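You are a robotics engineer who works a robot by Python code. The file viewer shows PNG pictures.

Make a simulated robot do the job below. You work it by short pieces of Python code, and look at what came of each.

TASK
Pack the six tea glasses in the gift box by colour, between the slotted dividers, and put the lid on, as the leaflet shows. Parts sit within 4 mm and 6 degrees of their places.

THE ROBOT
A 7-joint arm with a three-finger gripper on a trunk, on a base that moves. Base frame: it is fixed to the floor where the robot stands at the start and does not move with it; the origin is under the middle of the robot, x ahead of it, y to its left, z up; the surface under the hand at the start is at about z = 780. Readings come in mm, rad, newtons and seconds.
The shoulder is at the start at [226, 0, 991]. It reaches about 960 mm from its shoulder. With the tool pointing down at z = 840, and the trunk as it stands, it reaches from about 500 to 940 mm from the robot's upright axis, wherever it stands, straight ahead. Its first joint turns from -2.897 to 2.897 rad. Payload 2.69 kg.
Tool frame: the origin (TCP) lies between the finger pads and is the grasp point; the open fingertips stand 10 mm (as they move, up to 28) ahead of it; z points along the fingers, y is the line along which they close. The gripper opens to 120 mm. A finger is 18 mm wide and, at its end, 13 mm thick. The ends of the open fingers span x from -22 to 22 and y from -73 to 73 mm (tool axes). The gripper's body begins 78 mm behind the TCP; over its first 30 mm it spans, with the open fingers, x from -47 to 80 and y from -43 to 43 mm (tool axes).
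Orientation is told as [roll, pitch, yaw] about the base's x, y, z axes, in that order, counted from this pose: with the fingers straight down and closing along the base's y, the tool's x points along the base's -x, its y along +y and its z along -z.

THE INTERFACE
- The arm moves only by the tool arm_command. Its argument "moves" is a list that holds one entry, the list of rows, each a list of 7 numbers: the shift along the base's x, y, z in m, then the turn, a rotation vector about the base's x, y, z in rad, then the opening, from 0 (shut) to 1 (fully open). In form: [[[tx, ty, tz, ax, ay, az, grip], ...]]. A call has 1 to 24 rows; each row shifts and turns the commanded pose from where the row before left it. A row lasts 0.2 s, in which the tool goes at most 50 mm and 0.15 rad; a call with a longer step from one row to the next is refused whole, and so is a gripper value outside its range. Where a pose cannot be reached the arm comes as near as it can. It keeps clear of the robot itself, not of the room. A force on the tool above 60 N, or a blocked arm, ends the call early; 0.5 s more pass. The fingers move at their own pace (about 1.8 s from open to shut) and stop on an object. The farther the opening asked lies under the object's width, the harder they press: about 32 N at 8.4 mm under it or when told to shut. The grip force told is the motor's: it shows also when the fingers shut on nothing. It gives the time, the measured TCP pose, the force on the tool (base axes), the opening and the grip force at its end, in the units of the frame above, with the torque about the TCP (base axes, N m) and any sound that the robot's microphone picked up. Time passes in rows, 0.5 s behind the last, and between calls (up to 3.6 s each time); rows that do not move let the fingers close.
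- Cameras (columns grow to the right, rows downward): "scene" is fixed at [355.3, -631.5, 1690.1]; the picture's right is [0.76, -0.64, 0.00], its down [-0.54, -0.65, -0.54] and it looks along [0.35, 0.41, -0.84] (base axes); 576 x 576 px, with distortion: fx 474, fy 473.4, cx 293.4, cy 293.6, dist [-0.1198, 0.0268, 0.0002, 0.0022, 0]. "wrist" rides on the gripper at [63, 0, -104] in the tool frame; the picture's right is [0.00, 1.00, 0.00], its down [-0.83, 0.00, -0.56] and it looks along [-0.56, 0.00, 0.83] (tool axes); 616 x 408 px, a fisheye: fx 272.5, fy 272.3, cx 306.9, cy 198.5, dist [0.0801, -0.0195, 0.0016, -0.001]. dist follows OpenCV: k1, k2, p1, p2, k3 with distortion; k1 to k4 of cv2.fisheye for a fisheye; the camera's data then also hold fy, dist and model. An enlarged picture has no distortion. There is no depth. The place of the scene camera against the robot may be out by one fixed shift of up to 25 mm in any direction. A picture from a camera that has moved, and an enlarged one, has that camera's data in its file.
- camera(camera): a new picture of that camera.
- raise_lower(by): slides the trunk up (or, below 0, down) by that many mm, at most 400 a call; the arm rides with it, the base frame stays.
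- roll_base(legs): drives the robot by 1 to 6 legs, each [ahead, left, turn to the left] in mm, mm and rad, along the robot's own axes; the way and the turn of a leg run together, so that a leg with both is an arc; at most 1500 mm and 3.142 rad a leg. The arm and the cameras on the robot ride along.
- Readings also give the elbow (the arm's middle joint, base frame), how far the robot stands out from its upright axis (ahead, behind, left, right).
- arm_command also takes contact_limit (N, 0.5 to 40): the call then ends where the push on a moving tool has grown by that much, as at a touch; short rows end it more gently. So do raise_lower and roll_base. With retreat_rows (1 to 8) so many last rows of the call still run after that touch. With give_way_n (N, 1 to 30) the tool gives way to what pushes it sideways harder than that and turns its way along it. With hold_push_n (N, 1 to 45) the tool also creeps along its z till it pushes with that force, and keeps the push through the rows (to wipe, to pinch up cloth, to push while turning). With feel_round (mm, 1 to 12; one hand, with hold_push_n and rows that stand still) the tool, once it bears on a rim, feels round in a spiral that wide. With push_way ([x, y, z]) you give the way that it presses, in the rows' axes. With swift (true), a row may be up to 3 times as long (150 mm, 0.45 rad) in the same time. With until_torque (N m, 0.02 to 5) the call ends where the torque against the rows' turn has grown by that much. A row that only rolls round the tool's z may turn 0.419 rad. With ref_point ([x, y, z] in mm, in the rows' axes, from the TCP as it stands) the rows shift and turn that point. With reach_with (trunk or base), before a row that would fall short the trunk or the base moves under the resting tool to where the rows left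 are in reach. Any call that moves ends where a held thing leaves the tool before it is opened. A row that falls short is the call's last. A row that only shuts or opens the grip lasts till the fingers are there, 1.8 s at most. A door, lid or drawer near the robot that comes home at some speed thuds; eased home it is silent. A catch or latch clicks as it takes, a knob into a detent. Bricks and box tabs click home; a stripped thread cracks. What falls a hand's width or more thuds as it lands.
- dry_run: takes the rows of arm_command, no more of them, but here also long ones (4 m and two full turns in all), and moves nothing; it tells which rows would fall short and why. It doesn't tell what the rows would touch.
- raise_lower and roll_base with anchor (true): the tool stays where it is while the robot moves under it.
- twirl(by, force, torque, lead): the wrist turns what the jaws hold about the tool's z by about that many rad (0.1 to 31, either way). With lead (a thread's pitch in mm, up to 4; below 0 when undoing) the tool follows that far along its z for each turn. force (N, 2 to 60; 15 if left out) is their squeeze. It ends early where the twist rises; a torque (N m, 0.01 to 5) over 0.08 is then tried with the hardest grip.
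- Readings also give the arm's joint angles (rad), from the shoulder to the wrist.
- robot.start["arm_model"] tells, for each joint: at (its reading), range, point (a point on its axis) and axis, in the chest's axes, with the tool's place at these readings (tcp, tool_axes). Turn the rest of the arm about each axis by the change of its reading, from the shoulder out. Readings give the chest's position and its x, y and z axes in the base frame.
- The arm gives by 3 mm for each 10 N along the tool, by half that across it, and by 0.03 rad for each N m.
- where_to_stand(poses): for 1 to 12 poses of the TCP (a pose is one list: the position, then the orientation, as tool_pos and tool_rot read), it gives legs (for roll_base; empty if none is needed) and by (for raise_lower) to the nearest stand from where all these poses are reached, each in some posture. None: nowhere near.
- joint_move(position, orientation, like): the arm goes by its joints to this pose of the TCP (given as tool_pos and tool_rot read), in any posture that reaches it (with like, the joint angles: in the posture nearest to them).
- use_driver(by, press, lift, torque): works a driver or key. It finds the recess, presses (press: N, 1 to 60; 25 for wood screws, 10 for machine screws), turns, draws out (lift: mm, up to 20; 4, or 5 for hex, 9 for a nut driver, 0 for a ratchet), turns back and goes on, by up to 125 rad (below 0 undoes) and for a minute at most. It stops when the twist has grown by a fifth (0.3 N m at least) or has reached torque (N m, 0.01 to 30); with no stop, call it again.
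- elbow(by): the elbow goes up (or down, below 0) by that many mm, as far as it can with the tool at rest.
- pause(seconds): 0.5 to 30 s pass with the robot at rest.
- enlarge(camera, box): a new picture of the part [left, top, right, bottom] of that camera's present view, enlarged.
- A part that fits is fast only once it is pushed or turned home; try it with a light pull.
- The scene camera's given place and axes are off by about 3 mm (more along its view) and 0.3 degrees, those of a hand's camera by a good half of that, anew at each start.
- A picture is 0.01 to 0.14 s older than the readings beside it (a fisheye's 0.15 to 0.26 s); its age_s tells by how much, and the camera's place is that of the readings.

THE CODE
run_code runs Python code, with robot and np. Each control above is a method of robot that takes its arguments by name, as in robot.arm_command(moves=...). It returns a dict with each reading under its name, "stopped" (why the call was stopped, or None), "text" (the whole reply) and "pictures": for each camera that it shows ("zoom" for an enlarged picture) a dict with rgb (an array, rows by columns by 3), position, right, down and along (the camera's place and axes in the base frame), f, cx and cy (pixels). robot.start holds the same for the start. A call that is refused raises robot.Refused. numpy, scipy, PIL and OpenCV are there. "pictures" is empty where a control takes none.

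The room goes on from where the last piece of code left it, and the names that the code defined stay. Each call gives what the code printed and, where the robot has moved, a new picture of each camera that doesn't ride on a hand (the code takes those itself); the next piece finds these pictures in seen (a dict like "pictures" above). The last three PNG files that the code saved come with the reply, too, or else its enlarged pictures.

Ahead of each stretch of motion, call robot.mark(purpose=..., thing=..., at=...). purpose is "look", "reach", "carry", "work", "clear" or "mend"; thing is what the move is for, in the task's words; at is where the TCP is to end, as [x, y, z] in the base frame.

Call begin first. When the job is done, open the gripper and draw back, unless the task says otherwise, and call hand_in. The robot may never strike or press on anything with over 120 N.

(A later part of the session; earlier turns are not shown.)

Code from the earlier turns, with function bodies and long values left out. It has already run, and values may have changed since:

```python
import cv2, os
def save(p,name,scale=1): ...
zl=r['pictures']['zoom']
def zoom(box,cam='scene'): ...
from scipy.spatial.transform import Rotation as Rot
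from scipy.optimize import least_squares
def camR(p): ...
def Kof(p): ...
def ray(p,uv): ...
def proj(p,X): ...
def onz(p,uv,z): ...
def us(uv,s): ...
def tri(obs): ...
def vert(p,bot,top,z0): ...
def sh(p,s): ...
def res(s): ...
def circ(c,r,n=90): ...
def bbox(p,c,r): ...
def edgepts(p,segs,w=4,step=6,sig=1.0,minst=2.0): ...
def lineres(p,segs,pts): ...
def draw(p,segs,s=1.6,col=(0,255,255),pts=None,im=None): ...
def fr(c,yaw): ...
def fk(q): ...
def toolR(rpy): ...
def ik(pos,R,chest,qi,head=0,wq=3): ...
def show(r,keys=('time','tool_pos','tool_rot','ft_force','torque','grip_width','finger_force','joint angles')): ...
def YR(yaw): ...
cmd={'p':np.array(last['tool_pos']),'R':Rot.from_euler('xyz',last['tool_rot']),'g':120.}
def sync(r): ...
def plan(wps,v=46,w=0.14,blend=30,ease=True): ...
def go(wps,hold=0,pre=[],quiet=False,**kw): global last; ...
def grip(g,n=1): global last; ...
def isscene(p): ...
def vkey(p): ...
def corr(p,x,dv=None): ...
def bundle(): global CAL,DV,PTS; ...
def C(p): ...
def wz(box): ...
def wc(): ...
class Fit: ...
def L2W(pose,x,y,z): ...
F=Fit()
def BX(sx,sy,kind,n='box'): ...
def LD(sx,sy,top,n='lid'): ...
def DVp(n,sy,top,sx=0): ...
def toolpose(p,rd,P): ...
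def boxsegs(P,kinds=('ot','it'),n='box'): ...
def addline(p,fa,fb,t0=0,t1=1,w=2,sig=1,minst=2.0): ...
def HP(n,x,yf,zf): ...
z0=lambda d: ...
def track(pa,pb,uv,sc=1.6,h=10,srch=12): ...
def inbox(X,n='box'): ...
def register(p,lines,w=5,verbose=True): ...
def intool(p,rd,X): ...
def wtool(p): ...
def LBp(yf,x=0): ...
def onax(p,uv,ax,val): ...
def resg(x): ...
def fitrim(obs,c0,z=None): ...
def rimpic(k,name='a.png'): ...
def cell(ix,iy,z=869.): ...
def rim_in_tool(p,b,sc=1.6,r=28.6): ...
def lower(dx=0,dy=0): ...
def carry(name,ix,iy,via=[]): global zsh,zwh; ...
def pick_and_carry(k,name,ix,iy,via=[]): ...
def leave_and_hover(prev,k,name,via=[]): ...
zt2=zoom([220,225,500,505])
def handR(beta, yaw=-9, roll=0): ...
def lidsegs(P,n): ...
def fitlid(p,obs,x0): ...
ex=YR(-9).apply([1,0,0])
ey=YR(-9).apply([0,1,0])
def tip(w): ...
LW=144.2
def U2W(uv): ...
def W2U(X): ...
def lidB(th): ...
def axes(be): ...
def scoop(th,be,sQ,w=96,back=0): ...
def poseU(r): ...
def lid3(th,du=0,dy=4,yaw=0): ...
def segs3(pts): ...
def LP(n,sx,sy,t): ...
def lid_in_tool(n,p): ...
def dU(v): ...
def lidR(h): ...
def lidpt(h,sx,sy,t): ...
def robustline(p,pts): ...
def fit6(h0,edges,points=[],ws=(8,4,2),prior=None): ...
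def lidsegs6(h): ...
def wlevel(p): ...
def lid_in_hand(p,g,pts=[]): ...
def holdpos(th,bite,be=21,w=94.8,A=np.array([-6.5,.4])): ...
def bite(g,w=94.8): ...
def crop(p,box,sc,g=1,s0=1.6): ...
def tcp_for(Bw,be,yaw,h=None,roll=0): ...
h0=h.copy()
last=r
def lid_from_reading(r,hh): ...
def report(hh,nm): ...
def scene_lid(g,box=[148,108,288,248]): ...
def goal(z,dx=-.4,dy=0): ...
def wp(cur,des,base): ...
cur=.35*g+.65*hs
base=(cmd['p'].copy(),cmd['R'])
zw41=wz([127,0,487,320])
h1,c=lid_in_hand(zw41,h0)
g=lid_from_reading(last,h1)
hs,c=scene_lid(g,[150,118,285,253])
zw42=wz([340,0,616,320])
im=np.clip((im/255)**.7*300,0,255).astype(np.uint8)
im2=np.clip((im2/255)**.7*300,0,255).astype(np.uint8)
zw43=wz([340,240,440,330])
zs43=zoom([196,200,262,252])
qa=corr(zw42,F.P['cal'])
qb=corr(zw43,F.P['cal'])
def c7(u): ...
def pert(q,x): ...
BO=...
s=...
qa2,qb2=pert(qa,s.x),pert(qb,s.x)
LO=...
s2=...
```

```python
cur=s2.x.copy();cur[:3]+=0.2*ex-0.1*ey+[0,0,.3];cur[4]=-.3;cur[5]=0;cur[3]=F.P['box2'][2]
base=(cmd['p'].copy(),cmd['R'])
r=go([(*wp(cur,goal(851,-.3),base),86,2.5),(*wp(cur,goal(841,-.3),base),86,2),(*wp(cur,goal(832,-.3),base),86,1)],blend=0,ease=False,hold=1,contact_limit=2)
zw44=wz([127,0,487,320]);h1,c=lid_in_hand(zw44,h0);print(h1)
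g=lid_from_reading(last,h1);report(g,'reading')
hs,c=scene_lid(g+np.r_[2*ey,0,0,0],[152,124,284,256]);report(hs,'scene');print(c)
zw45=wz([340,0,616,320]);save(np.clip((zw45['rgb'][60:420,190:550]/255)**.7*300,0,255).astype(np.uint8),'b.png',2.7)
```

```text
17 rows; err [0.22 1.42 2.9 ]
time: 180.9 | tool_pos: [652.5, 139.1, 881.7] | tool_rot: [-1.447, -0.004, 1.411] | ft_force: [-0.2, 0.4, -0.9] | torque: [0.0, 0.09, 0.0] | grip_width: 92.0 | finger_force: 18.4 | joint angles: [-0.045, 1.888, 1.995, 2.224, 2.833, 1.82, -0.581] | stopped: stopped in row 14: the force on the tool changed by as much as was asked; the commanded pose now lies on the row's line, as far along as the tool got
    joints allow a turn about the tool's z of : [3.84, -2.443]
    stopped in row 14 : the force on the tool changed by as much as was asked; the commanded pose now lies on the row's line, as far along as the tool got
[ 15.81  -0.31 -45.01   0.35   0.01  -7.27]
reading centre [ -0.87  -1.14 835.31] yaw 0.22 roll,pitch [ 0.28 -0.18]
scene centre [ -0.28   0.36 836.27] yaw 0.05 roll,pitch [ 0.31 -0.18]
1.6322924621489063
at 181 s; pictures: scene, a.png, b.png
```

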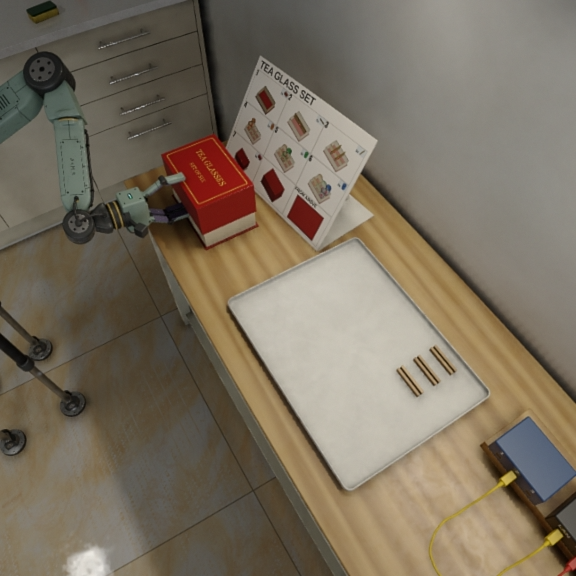

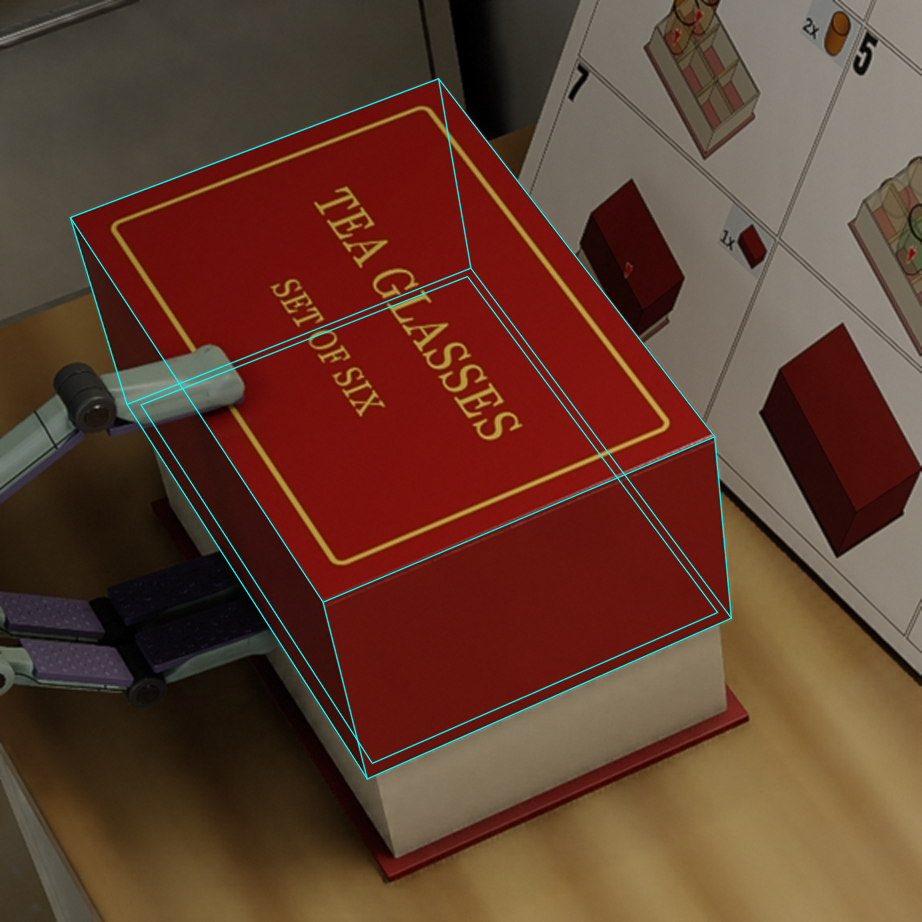

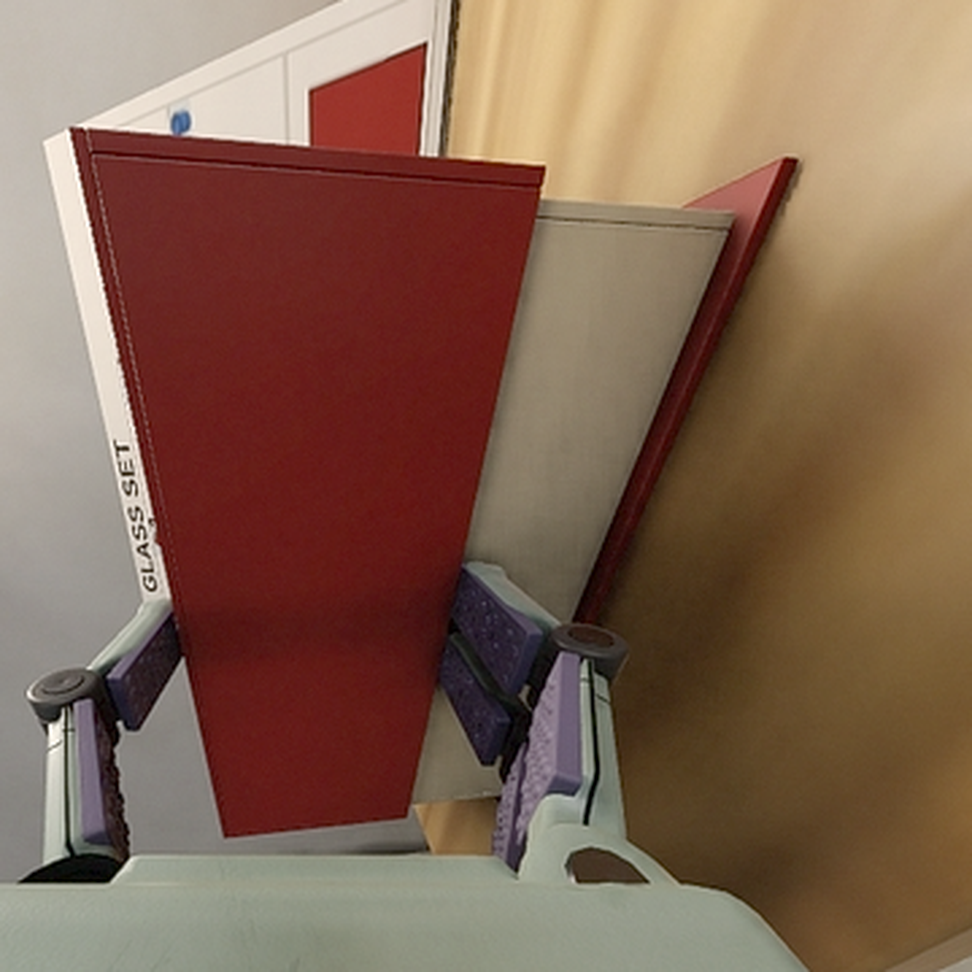

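```python
cmd['R']=Rot.from_euler('xyz',last['tool_rot'])
p=cmd['p'].copy()
r=go([(p+[0,0,-3]-.2*ey,None,86,1),(p+[0,0,-33]-.3*ey,None,86,3)],blend=0,ease=False,hold=1,contact_limit=3)
zw46=wz([127,0,487,320]);h1,c=lid_in_hand(zw46,h0);print(h1)
g=lid_from_reading(last,h1);report(g,'reading')
hs,c=scene_lid(g+np.r_[2*ey,0,0,0],[154,130,284,260]);report(hs,'scene');print(c)
zw47=wz([340,0,616,320]);save(np.clip((zw47['rgb'][60:420,190:550]/255)**.7*300,0,255).astype(np.uint8),'b.png',2.7)
```

```text
15 rows; err [-0.95 -0.2   0.  ]
time: 184.1 | tool_pos: [651.5, 138.6, 848.7] | tool_rot: [-1.447, -0.004, 1.411] | ft_force: [-0.6, 0.9, -0.9] | torque: [0.02, 0.12, 0.01] | grip_width: 92.0 | finger_force: 18.3 | joint angles: [0.016, 1.878, 2.103, 2.194, 2.85, 1.822, -0.672] | stopped: None
    joints allow a turn about the tool's z of : [4.014, -2.269]
[ 15.81  -0.35 -45.02   0.37  -0.01  -7.26]
reading centre [ -1.79  -1.82 802.29] yaw 0.24 roll,pitch [ 0.26 -0.17]
scene centre [ -0.4   -0.62 803.22] yaw 0.08 roll,pitch [ 0.32 -0.14]
2.208695812483324
at 184 s; pictures: scene, a.png, b.png
```

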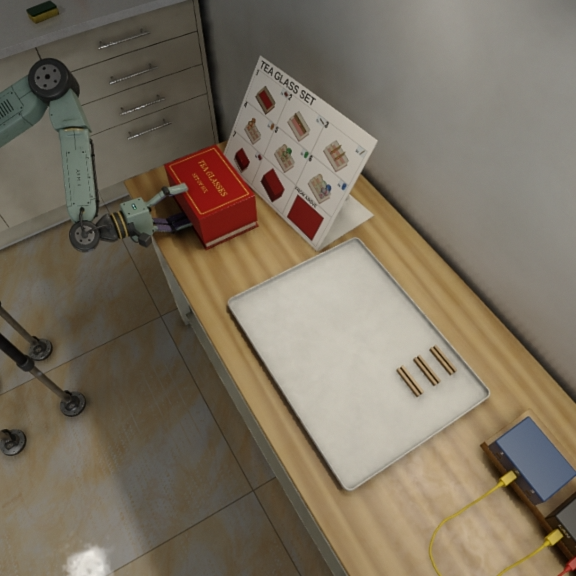

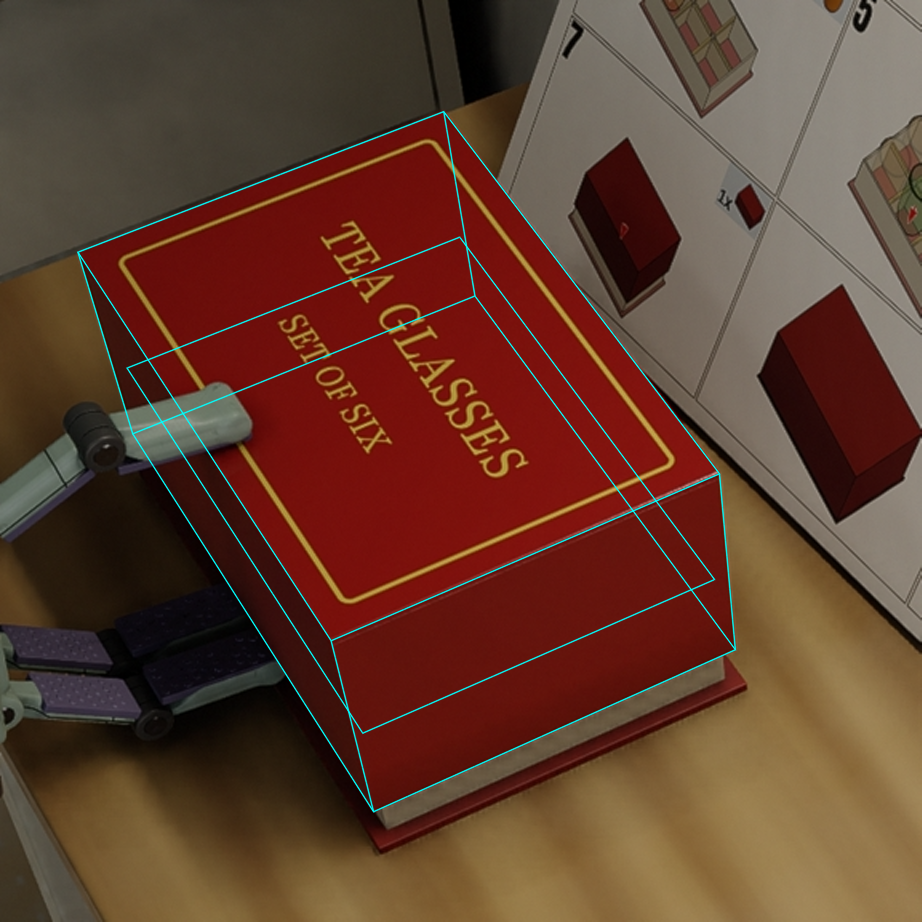

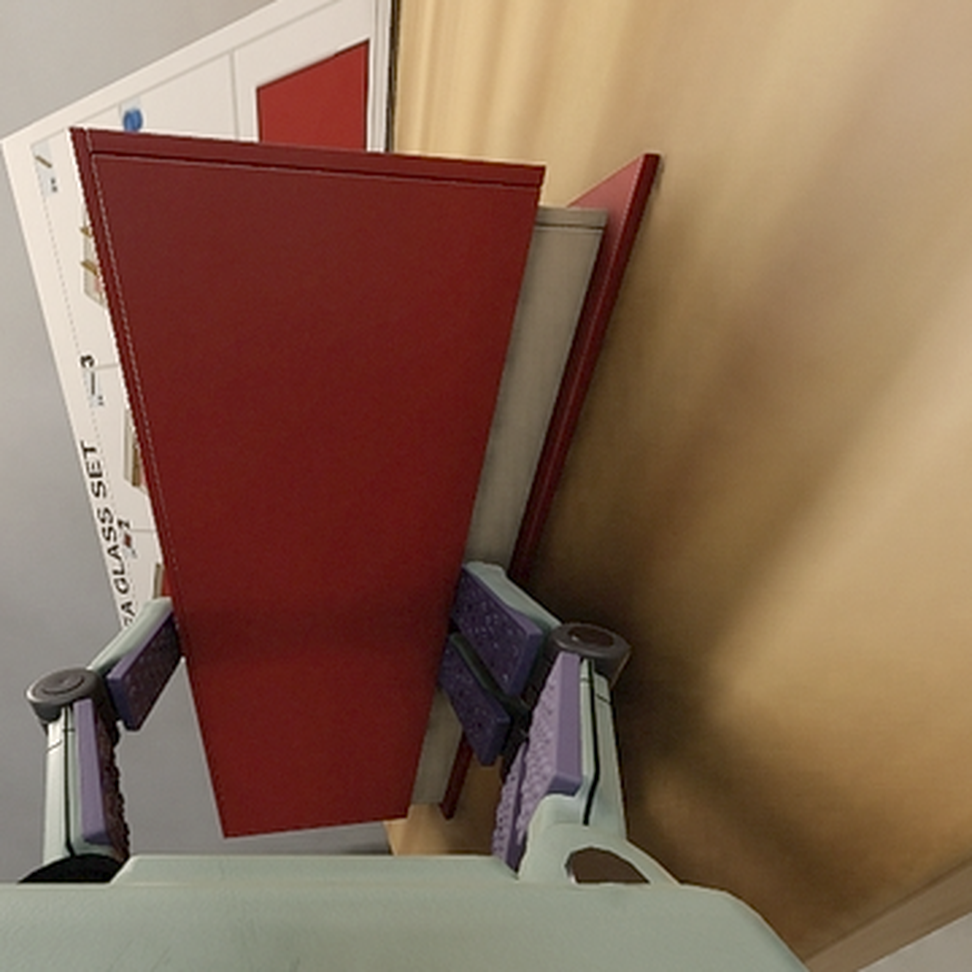

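```python
p=cmd['p'].copy()
robot.mark(purpose='clear',thing='lid',at=list(p-24*ex))
grip(98)
r=go([(p-5*ex,None,98,2.5),(p-24*ex+[0,0,3],None,98,10)],blend=0,hold=1)
print(r['text'])
hs,c=scene_lid(goal(784.5,0),[156,136,282,262]);report(hs,'scene');print(c)
zw48=wz([340,0,616,320]);save(np.clip((zw48['rgb'][60:420,190:550]/255)**.7*300,0,255).astype(np.uint8),'b.png',2.7)
```

```text
time: 184.7 | tool_pos: [651.5, 138.5, 849.0] | tool_rot: [-1.447, -0.004, 1.411] | ft_force: [-0.1, -0.4, 0.4] | torque: [0.02, 0.03, 0.02] | grip_width: 98.5 | finger_force: 0.0 | joint angles: [0.016, 1.878, 2.103, 2.194, 2.848, 1.822, -0.67] | stopped: None
    mean force : [-0.03, -0.02, -0.86]
    joints allow a turn about the tool's z of : [4.014, -2.269]
6 rows; err [-2.25 -0.96  0.9 ]
time: 186.2 | tool_pos: [626.5, 141.6, 852.6] | tool_rot: [-1.447, -0.004, 1.411] | ft_force: [0.1, -0.6, 0.2] | torque: [0.0, 0.03, -0.02] | grip_width: 98.5 | finger_force: 0.1 | joint angles: [0.066, 1.925, 2.129, 2.25, 2.786, 1.874, -0.742] | stopped: None
    joints allow a turn about the tool's z of : [4.014, -2.269]
time: 186.2
tool_pos: [626.5, 141.6, 852.6]
tool_rot: [-1.447, -0.004, 1.411]
ft_force: [0.1, -0.6, 0.2]
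torque: [0.0, 0.03, -0.02]
grip_width: 98.5
finger_force: 0.1
joint angles: [0.066, 1.925, 2.129, 2.25, 2.786, 1.874, -0.742]
elbow: [544.6, 430.4, 1100.6]
joints allow a turn about the tool's z of: [4.014, -2.269]
trunk travel left (down, up): [-569.0, 44.0]
robot x, y, heading: [-24.0, 472.2, 0.009]
stands out: [678.0, 306.0, 306.0, 405.0]
chest position: [100.7, 477.4, 992.5]
chest axes: [[1.0, 0.0089, 0.0], [-0.0089, 1.0, -0.0001], [0.0, 0.0001, 1.0]]
scene centre [  2.55   3.9  784.21] yaw 0.04 roll,pitch [0.02 0.24]
10.303872413697459
at 186 s; pictures: scene, a.png, b.png
```

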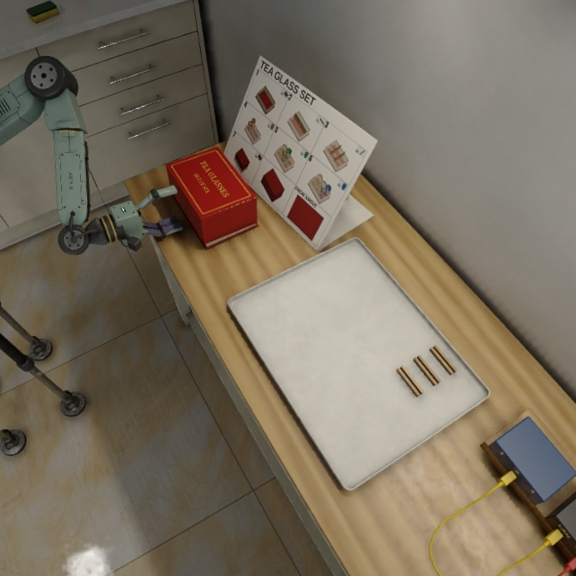

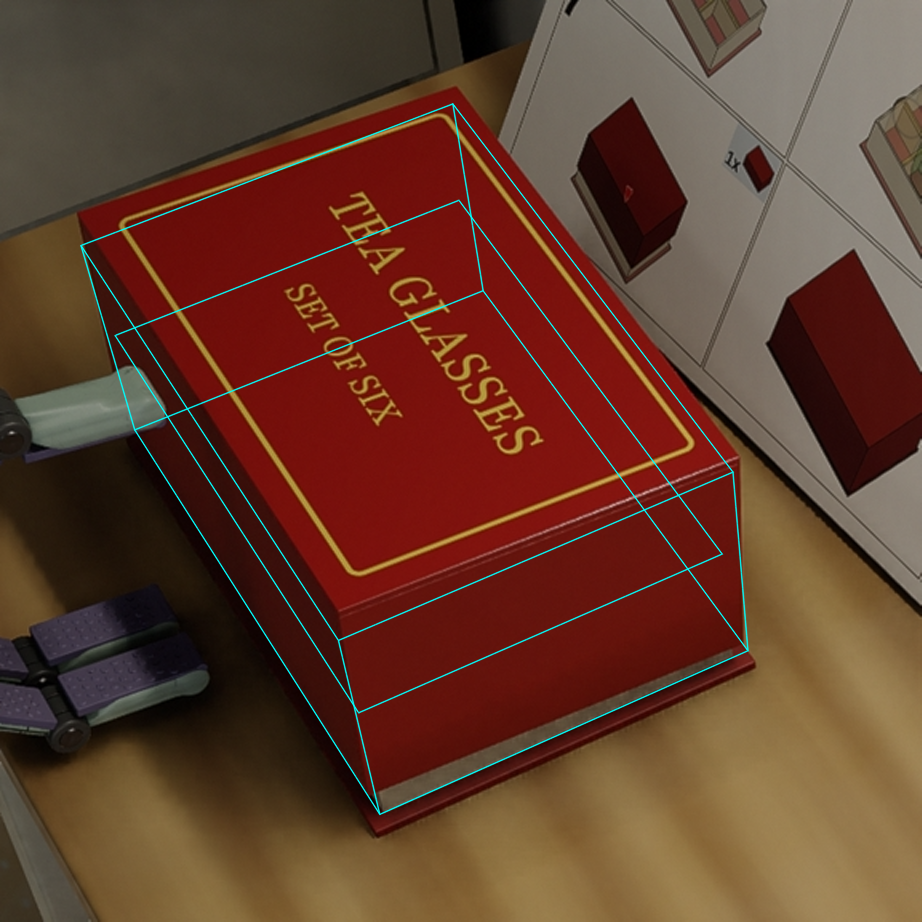

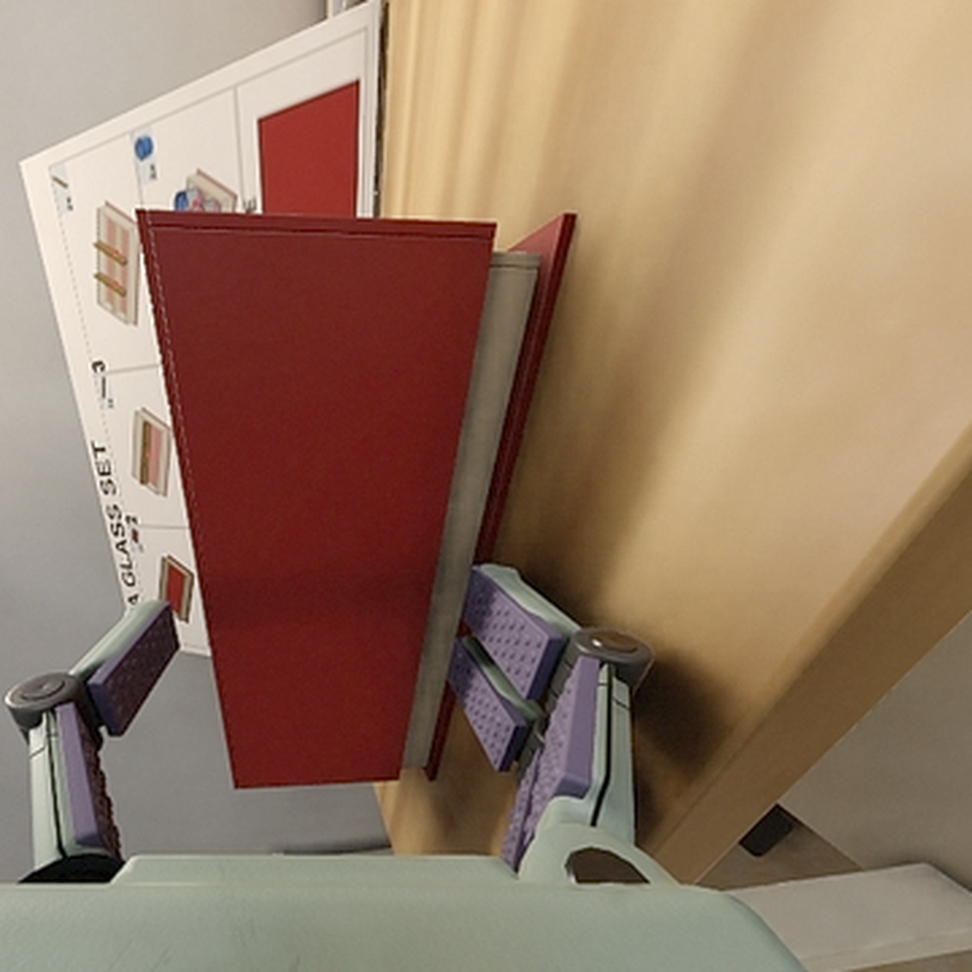

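```python
def press_tcp(x,z,be=42,w=76):
    zt_,up=axes(be);return L2W(F.P['box2'],x,0,z)+dU(-tip(w)*zt_-w/2*up)
cmd['p']=cmd['p']+[-1.2,-.3,.5]
a=press_tcp(-64,903,22,92);b=press_tcp(-33,897);c_=press_tcp(-33,868)
print(cmd['p'],a,b,c_)
rows,_=plan([(a,handR(22),92),(b,handR(42),76),(c_,handR(42),76)],v=12,w=.1,blend=0);print(robot.dry_run(moves=[rows])['text'])
robot.mark(purpose='work',thing='lid',at=list(press_tcp(-33,874)))
r=go([(a,handR(22),92),(b,handR(42),76)],v=12,w=.1,blend=8)
r=go([(c_,None,76)],v=2.5,ease=False,contact_limit=10)
print(r['text'])
zs49=zoom([156,136,282,262]);save(draw(F.cam(zs49),lidsegs6(goal(784.3,0))),'a.png')
zw49=wz([340,0,616,320]);save(np.clip((zw49['rgb'][60:420,190:550]/255)**.7*300,0,255).astype(np.uint8),'b.png',2.7)
```

```text
[627.55 142.26 852.2 ] [636.52 142.91 867.73] [659.96 139.18 884.36] [659.96 139.18 855.36]
every row is in reach
8 rows; err [-1.06  0.62 -0.06]
time: 188.2 | tool_pos: [658.9, 139.8, 884.3] | tool_rot: [-0.836, 0.002, 1.415] | ft_force: [-0.6, 0.5, -1.4] | torque: [-0.01, -0.01, 0.03] | grip_width: 75.8 | finger_force: 0.1 | joint angles: [-0.215, 1.909, 1.634, 2.079, 2.136, 1.491, -0.22] | stopped: None
    joints allow a turn about the tool's z of : [3.316, -3.316]
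12 rows; err [0.64 0.12 5.64]
time: 191.4 | tool_pos: [660.6, 139.3, 861.0] | tool_rot: [-0.85, 0.007, 1.421] | ft_force: [1.2, -0.5, 4.0] | torque: [0.03, -0.12, 0.01] | grip_width: 76.0 | finger_force: 1.8 | joint angles: [-0.201, 1.88, 1.686, 2.089, 2.199, 1.485, -0.265] | stopped: stopped in row 12: the force on the tool changed by as much as was asked; the commanded pose now lies on the row's line, as far along as the tool got
    joints allow a turn about the tool's z of : [3.316, -3.316]
    stopped in row 12 : the force on the tool changed by as much as was asked; the commanded pose now lies on the row's line, as far along as the tool got
time: 191.4
tool_pos: [660.6, 139.3, 861.0]
tool_rot: [-0.85, 0.007, 1.421]
ft_force: [1.2, -0.5, 4.0]
torque: [0.03, -0.12, 0.01]
grip_width: 76.0
finger_force: 1.8
joint angles: [-0.201, 1.88, 1.686, 2.089, 2.199, 1.485, -0.265]
elbow: [544.1, 513.6, 1097.6]
joints allow a turn about the tool's z of: [3.316, -3.316]
trunk travel left (down, up): [-569.0, 44.0]
robot x, y, heading: [-24.0, 472.1, 0.009]
stands out: [736.0, 306.0, 306.0, 414.0]
chest position: [100.5, 477.4, 991.7]
chest axes: [[1.0, 0.0088, 0.0002], [-0.0088, 1.0, -0.0001], [-0.0002, 0.0001, 1.0]]
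stopped in row 12: the force on the tool changed by as much as was asked; the commanded pose now lies on the row's line, as far along as the tool got
at 191 s; pictures: scene, a.png, b.png
```

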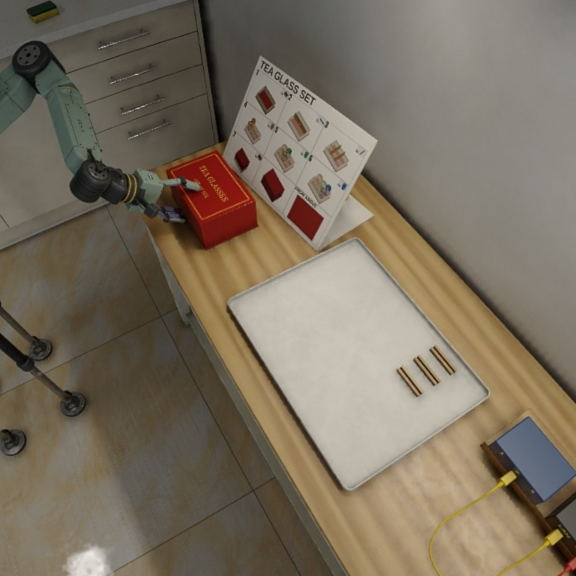

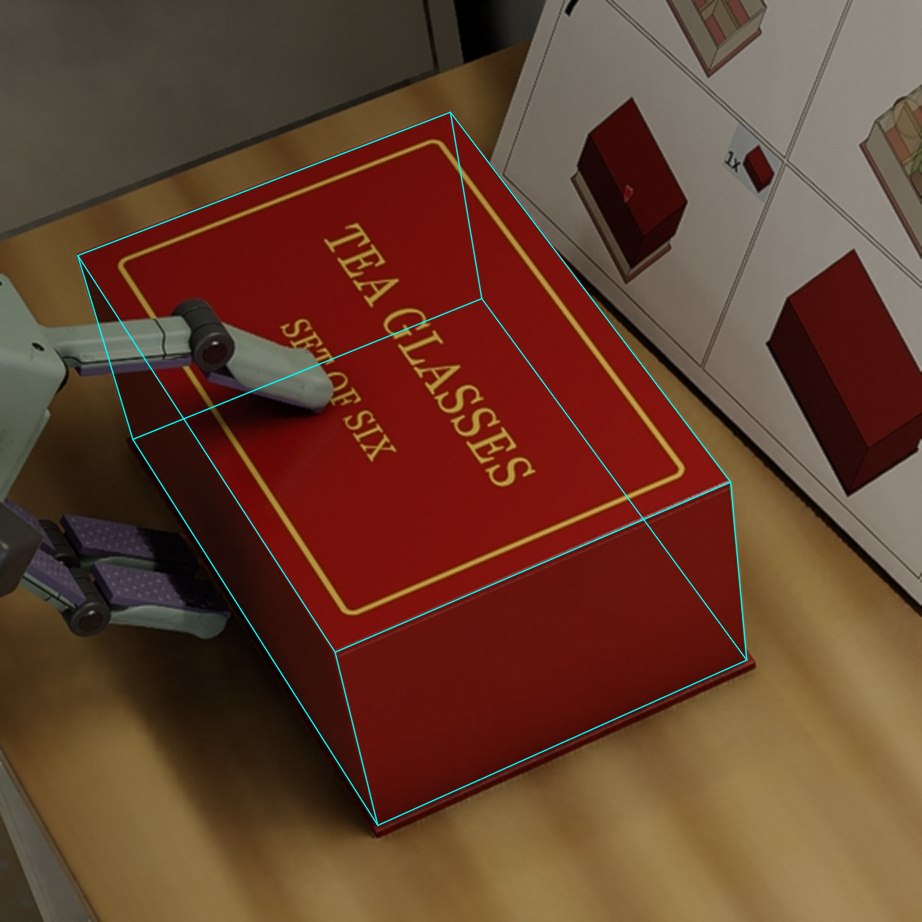

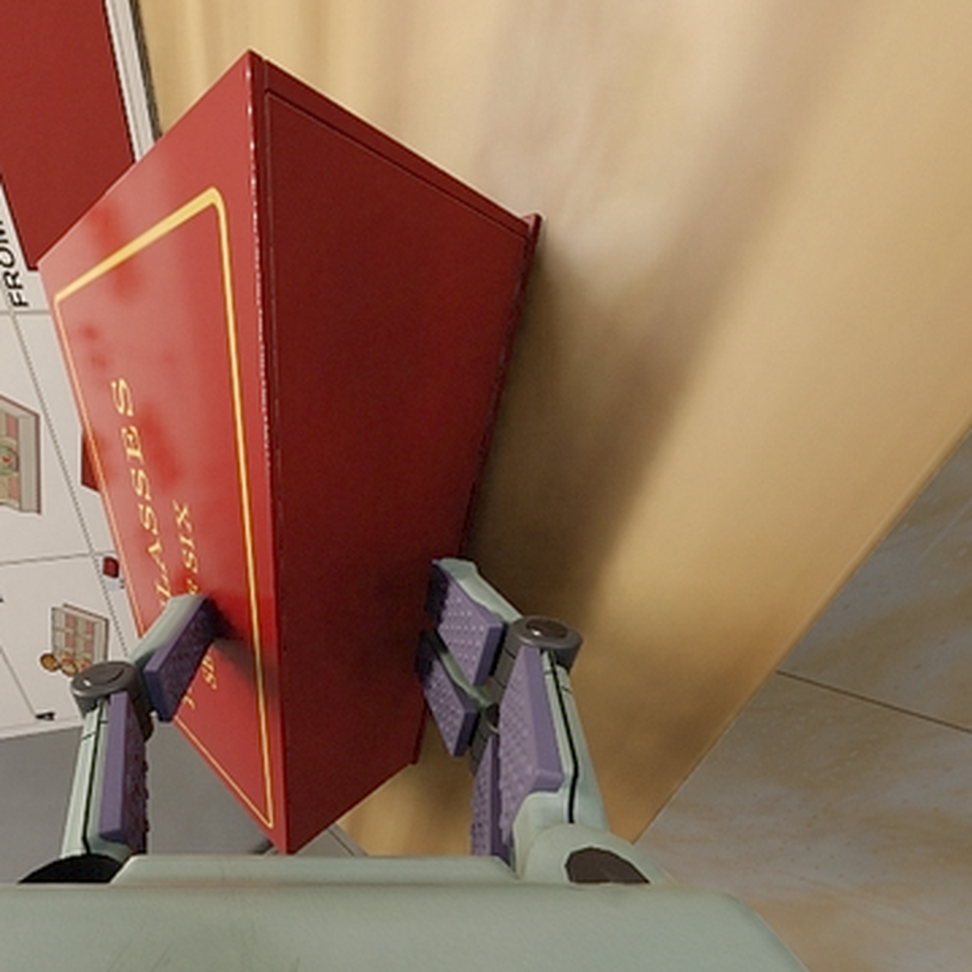

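```python
p=cmd['p'].copy();end=p-75*ex+[0,0,110]
robot.mark(purpose='clear',thing='lid',at=list(end))
wps=[(p-8*ex+[0,0,22],None,80,18),(end,handR(42),120,28)]
rows,_=plan(wps,blend=10);print(robot.dry_run(moves=[rows])['text'])
r=go(wps,blend=10,hold=1)
hs,c=scene_lid(goal(784.3,0),[156,136,282,262]);report(hs,'scene');print(c)
zl2=zoom([210,50,410,250]);zt3=zoom([220,225,500,505])
print('leaflet',track(zl,zl2,[466,850],sc=1.5,h=6,srch=3),track(zl,zl2,[714,404],sc=1.5))
print('tray',[track(zt2,zt3,u) for u in ([36,247],[404,858],[872,548],[440,48])])
save(zoom([190,195,265,255]),'b.png',1.6)
```

```text
every row is in reach
8 rows; err [-1.12 -0.73 -1.5 ]
time: 193.3 | tool_pos: [585.4, 150.3, 969.5] | tool_rot: [-0.829, -0.002, 1.405] | ft_force: [0.4, -1.0, -0.2] | torque: [0.0, -0.05, -0.04] | grip_width: 119.9 | finger_force: 0.0 | joint angles: [-0.234, 1.972, 1.36, 2.19, 1.932, 1.698, -0.213] | stopped: None
    joints allow a turn about the tool's z of : [3.142, -2.967]
scene centre [ -0.68  -1.2  785.6 ] yaw -0.06 roll,pitch [0.36 0.01]
4.775132864673203
leaflet (array([ 0.38, -0.38]), np.float32(0.98524636)) (array([0., 0.]), np.float32(0.9990289))
tray [(array([0.4, 0. ]), np.float32(0.99744964)), (array([ 0.8, -0.8]), np.float32(0.99520177)), (array([ 0.4, -0.8]), np.float32(0.9939702)), (array([0.4, 0. ]), np.float32(0.9839847))]
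at 193 s; pictures: scene, a.png, b.png
```

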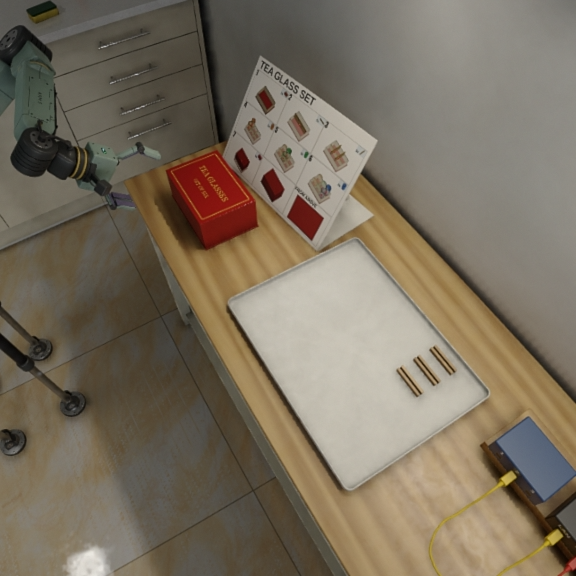

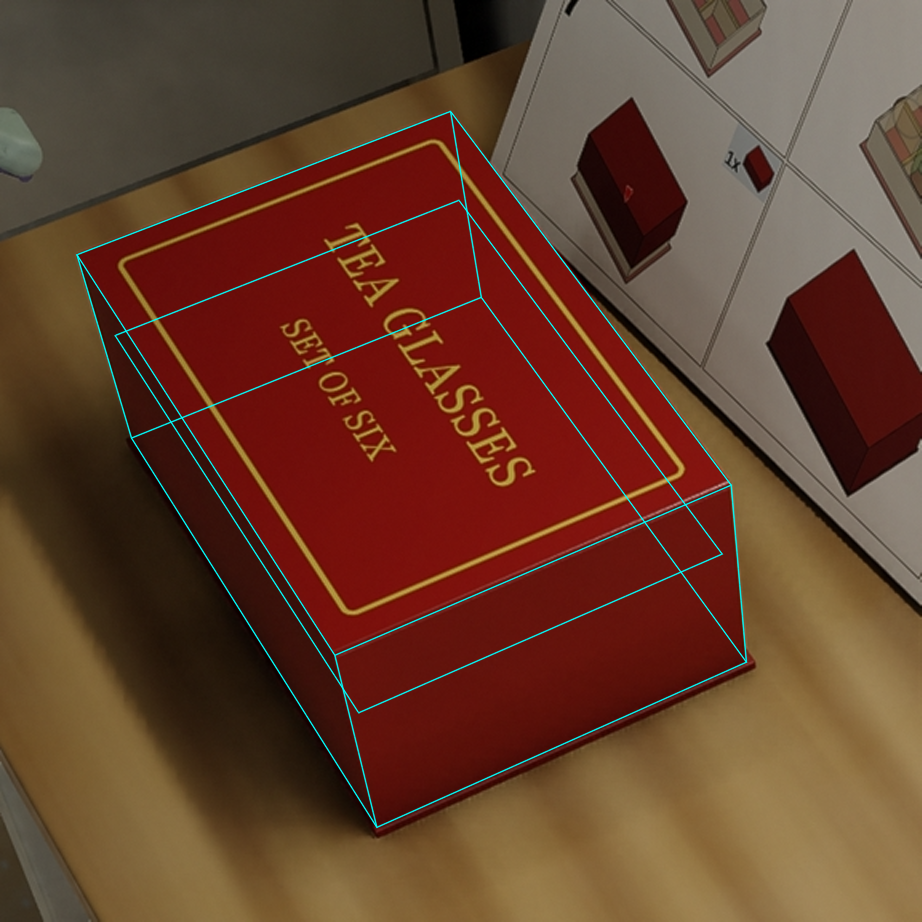

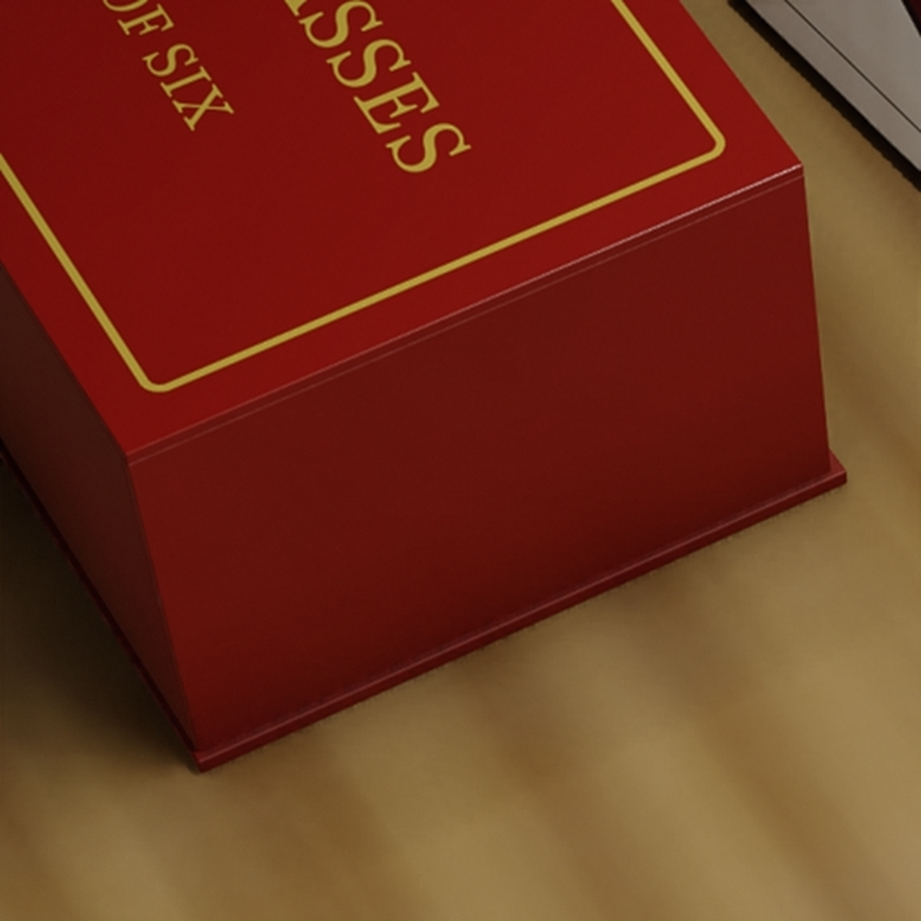

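Request:
hand_in()

```text
Handed in.
```

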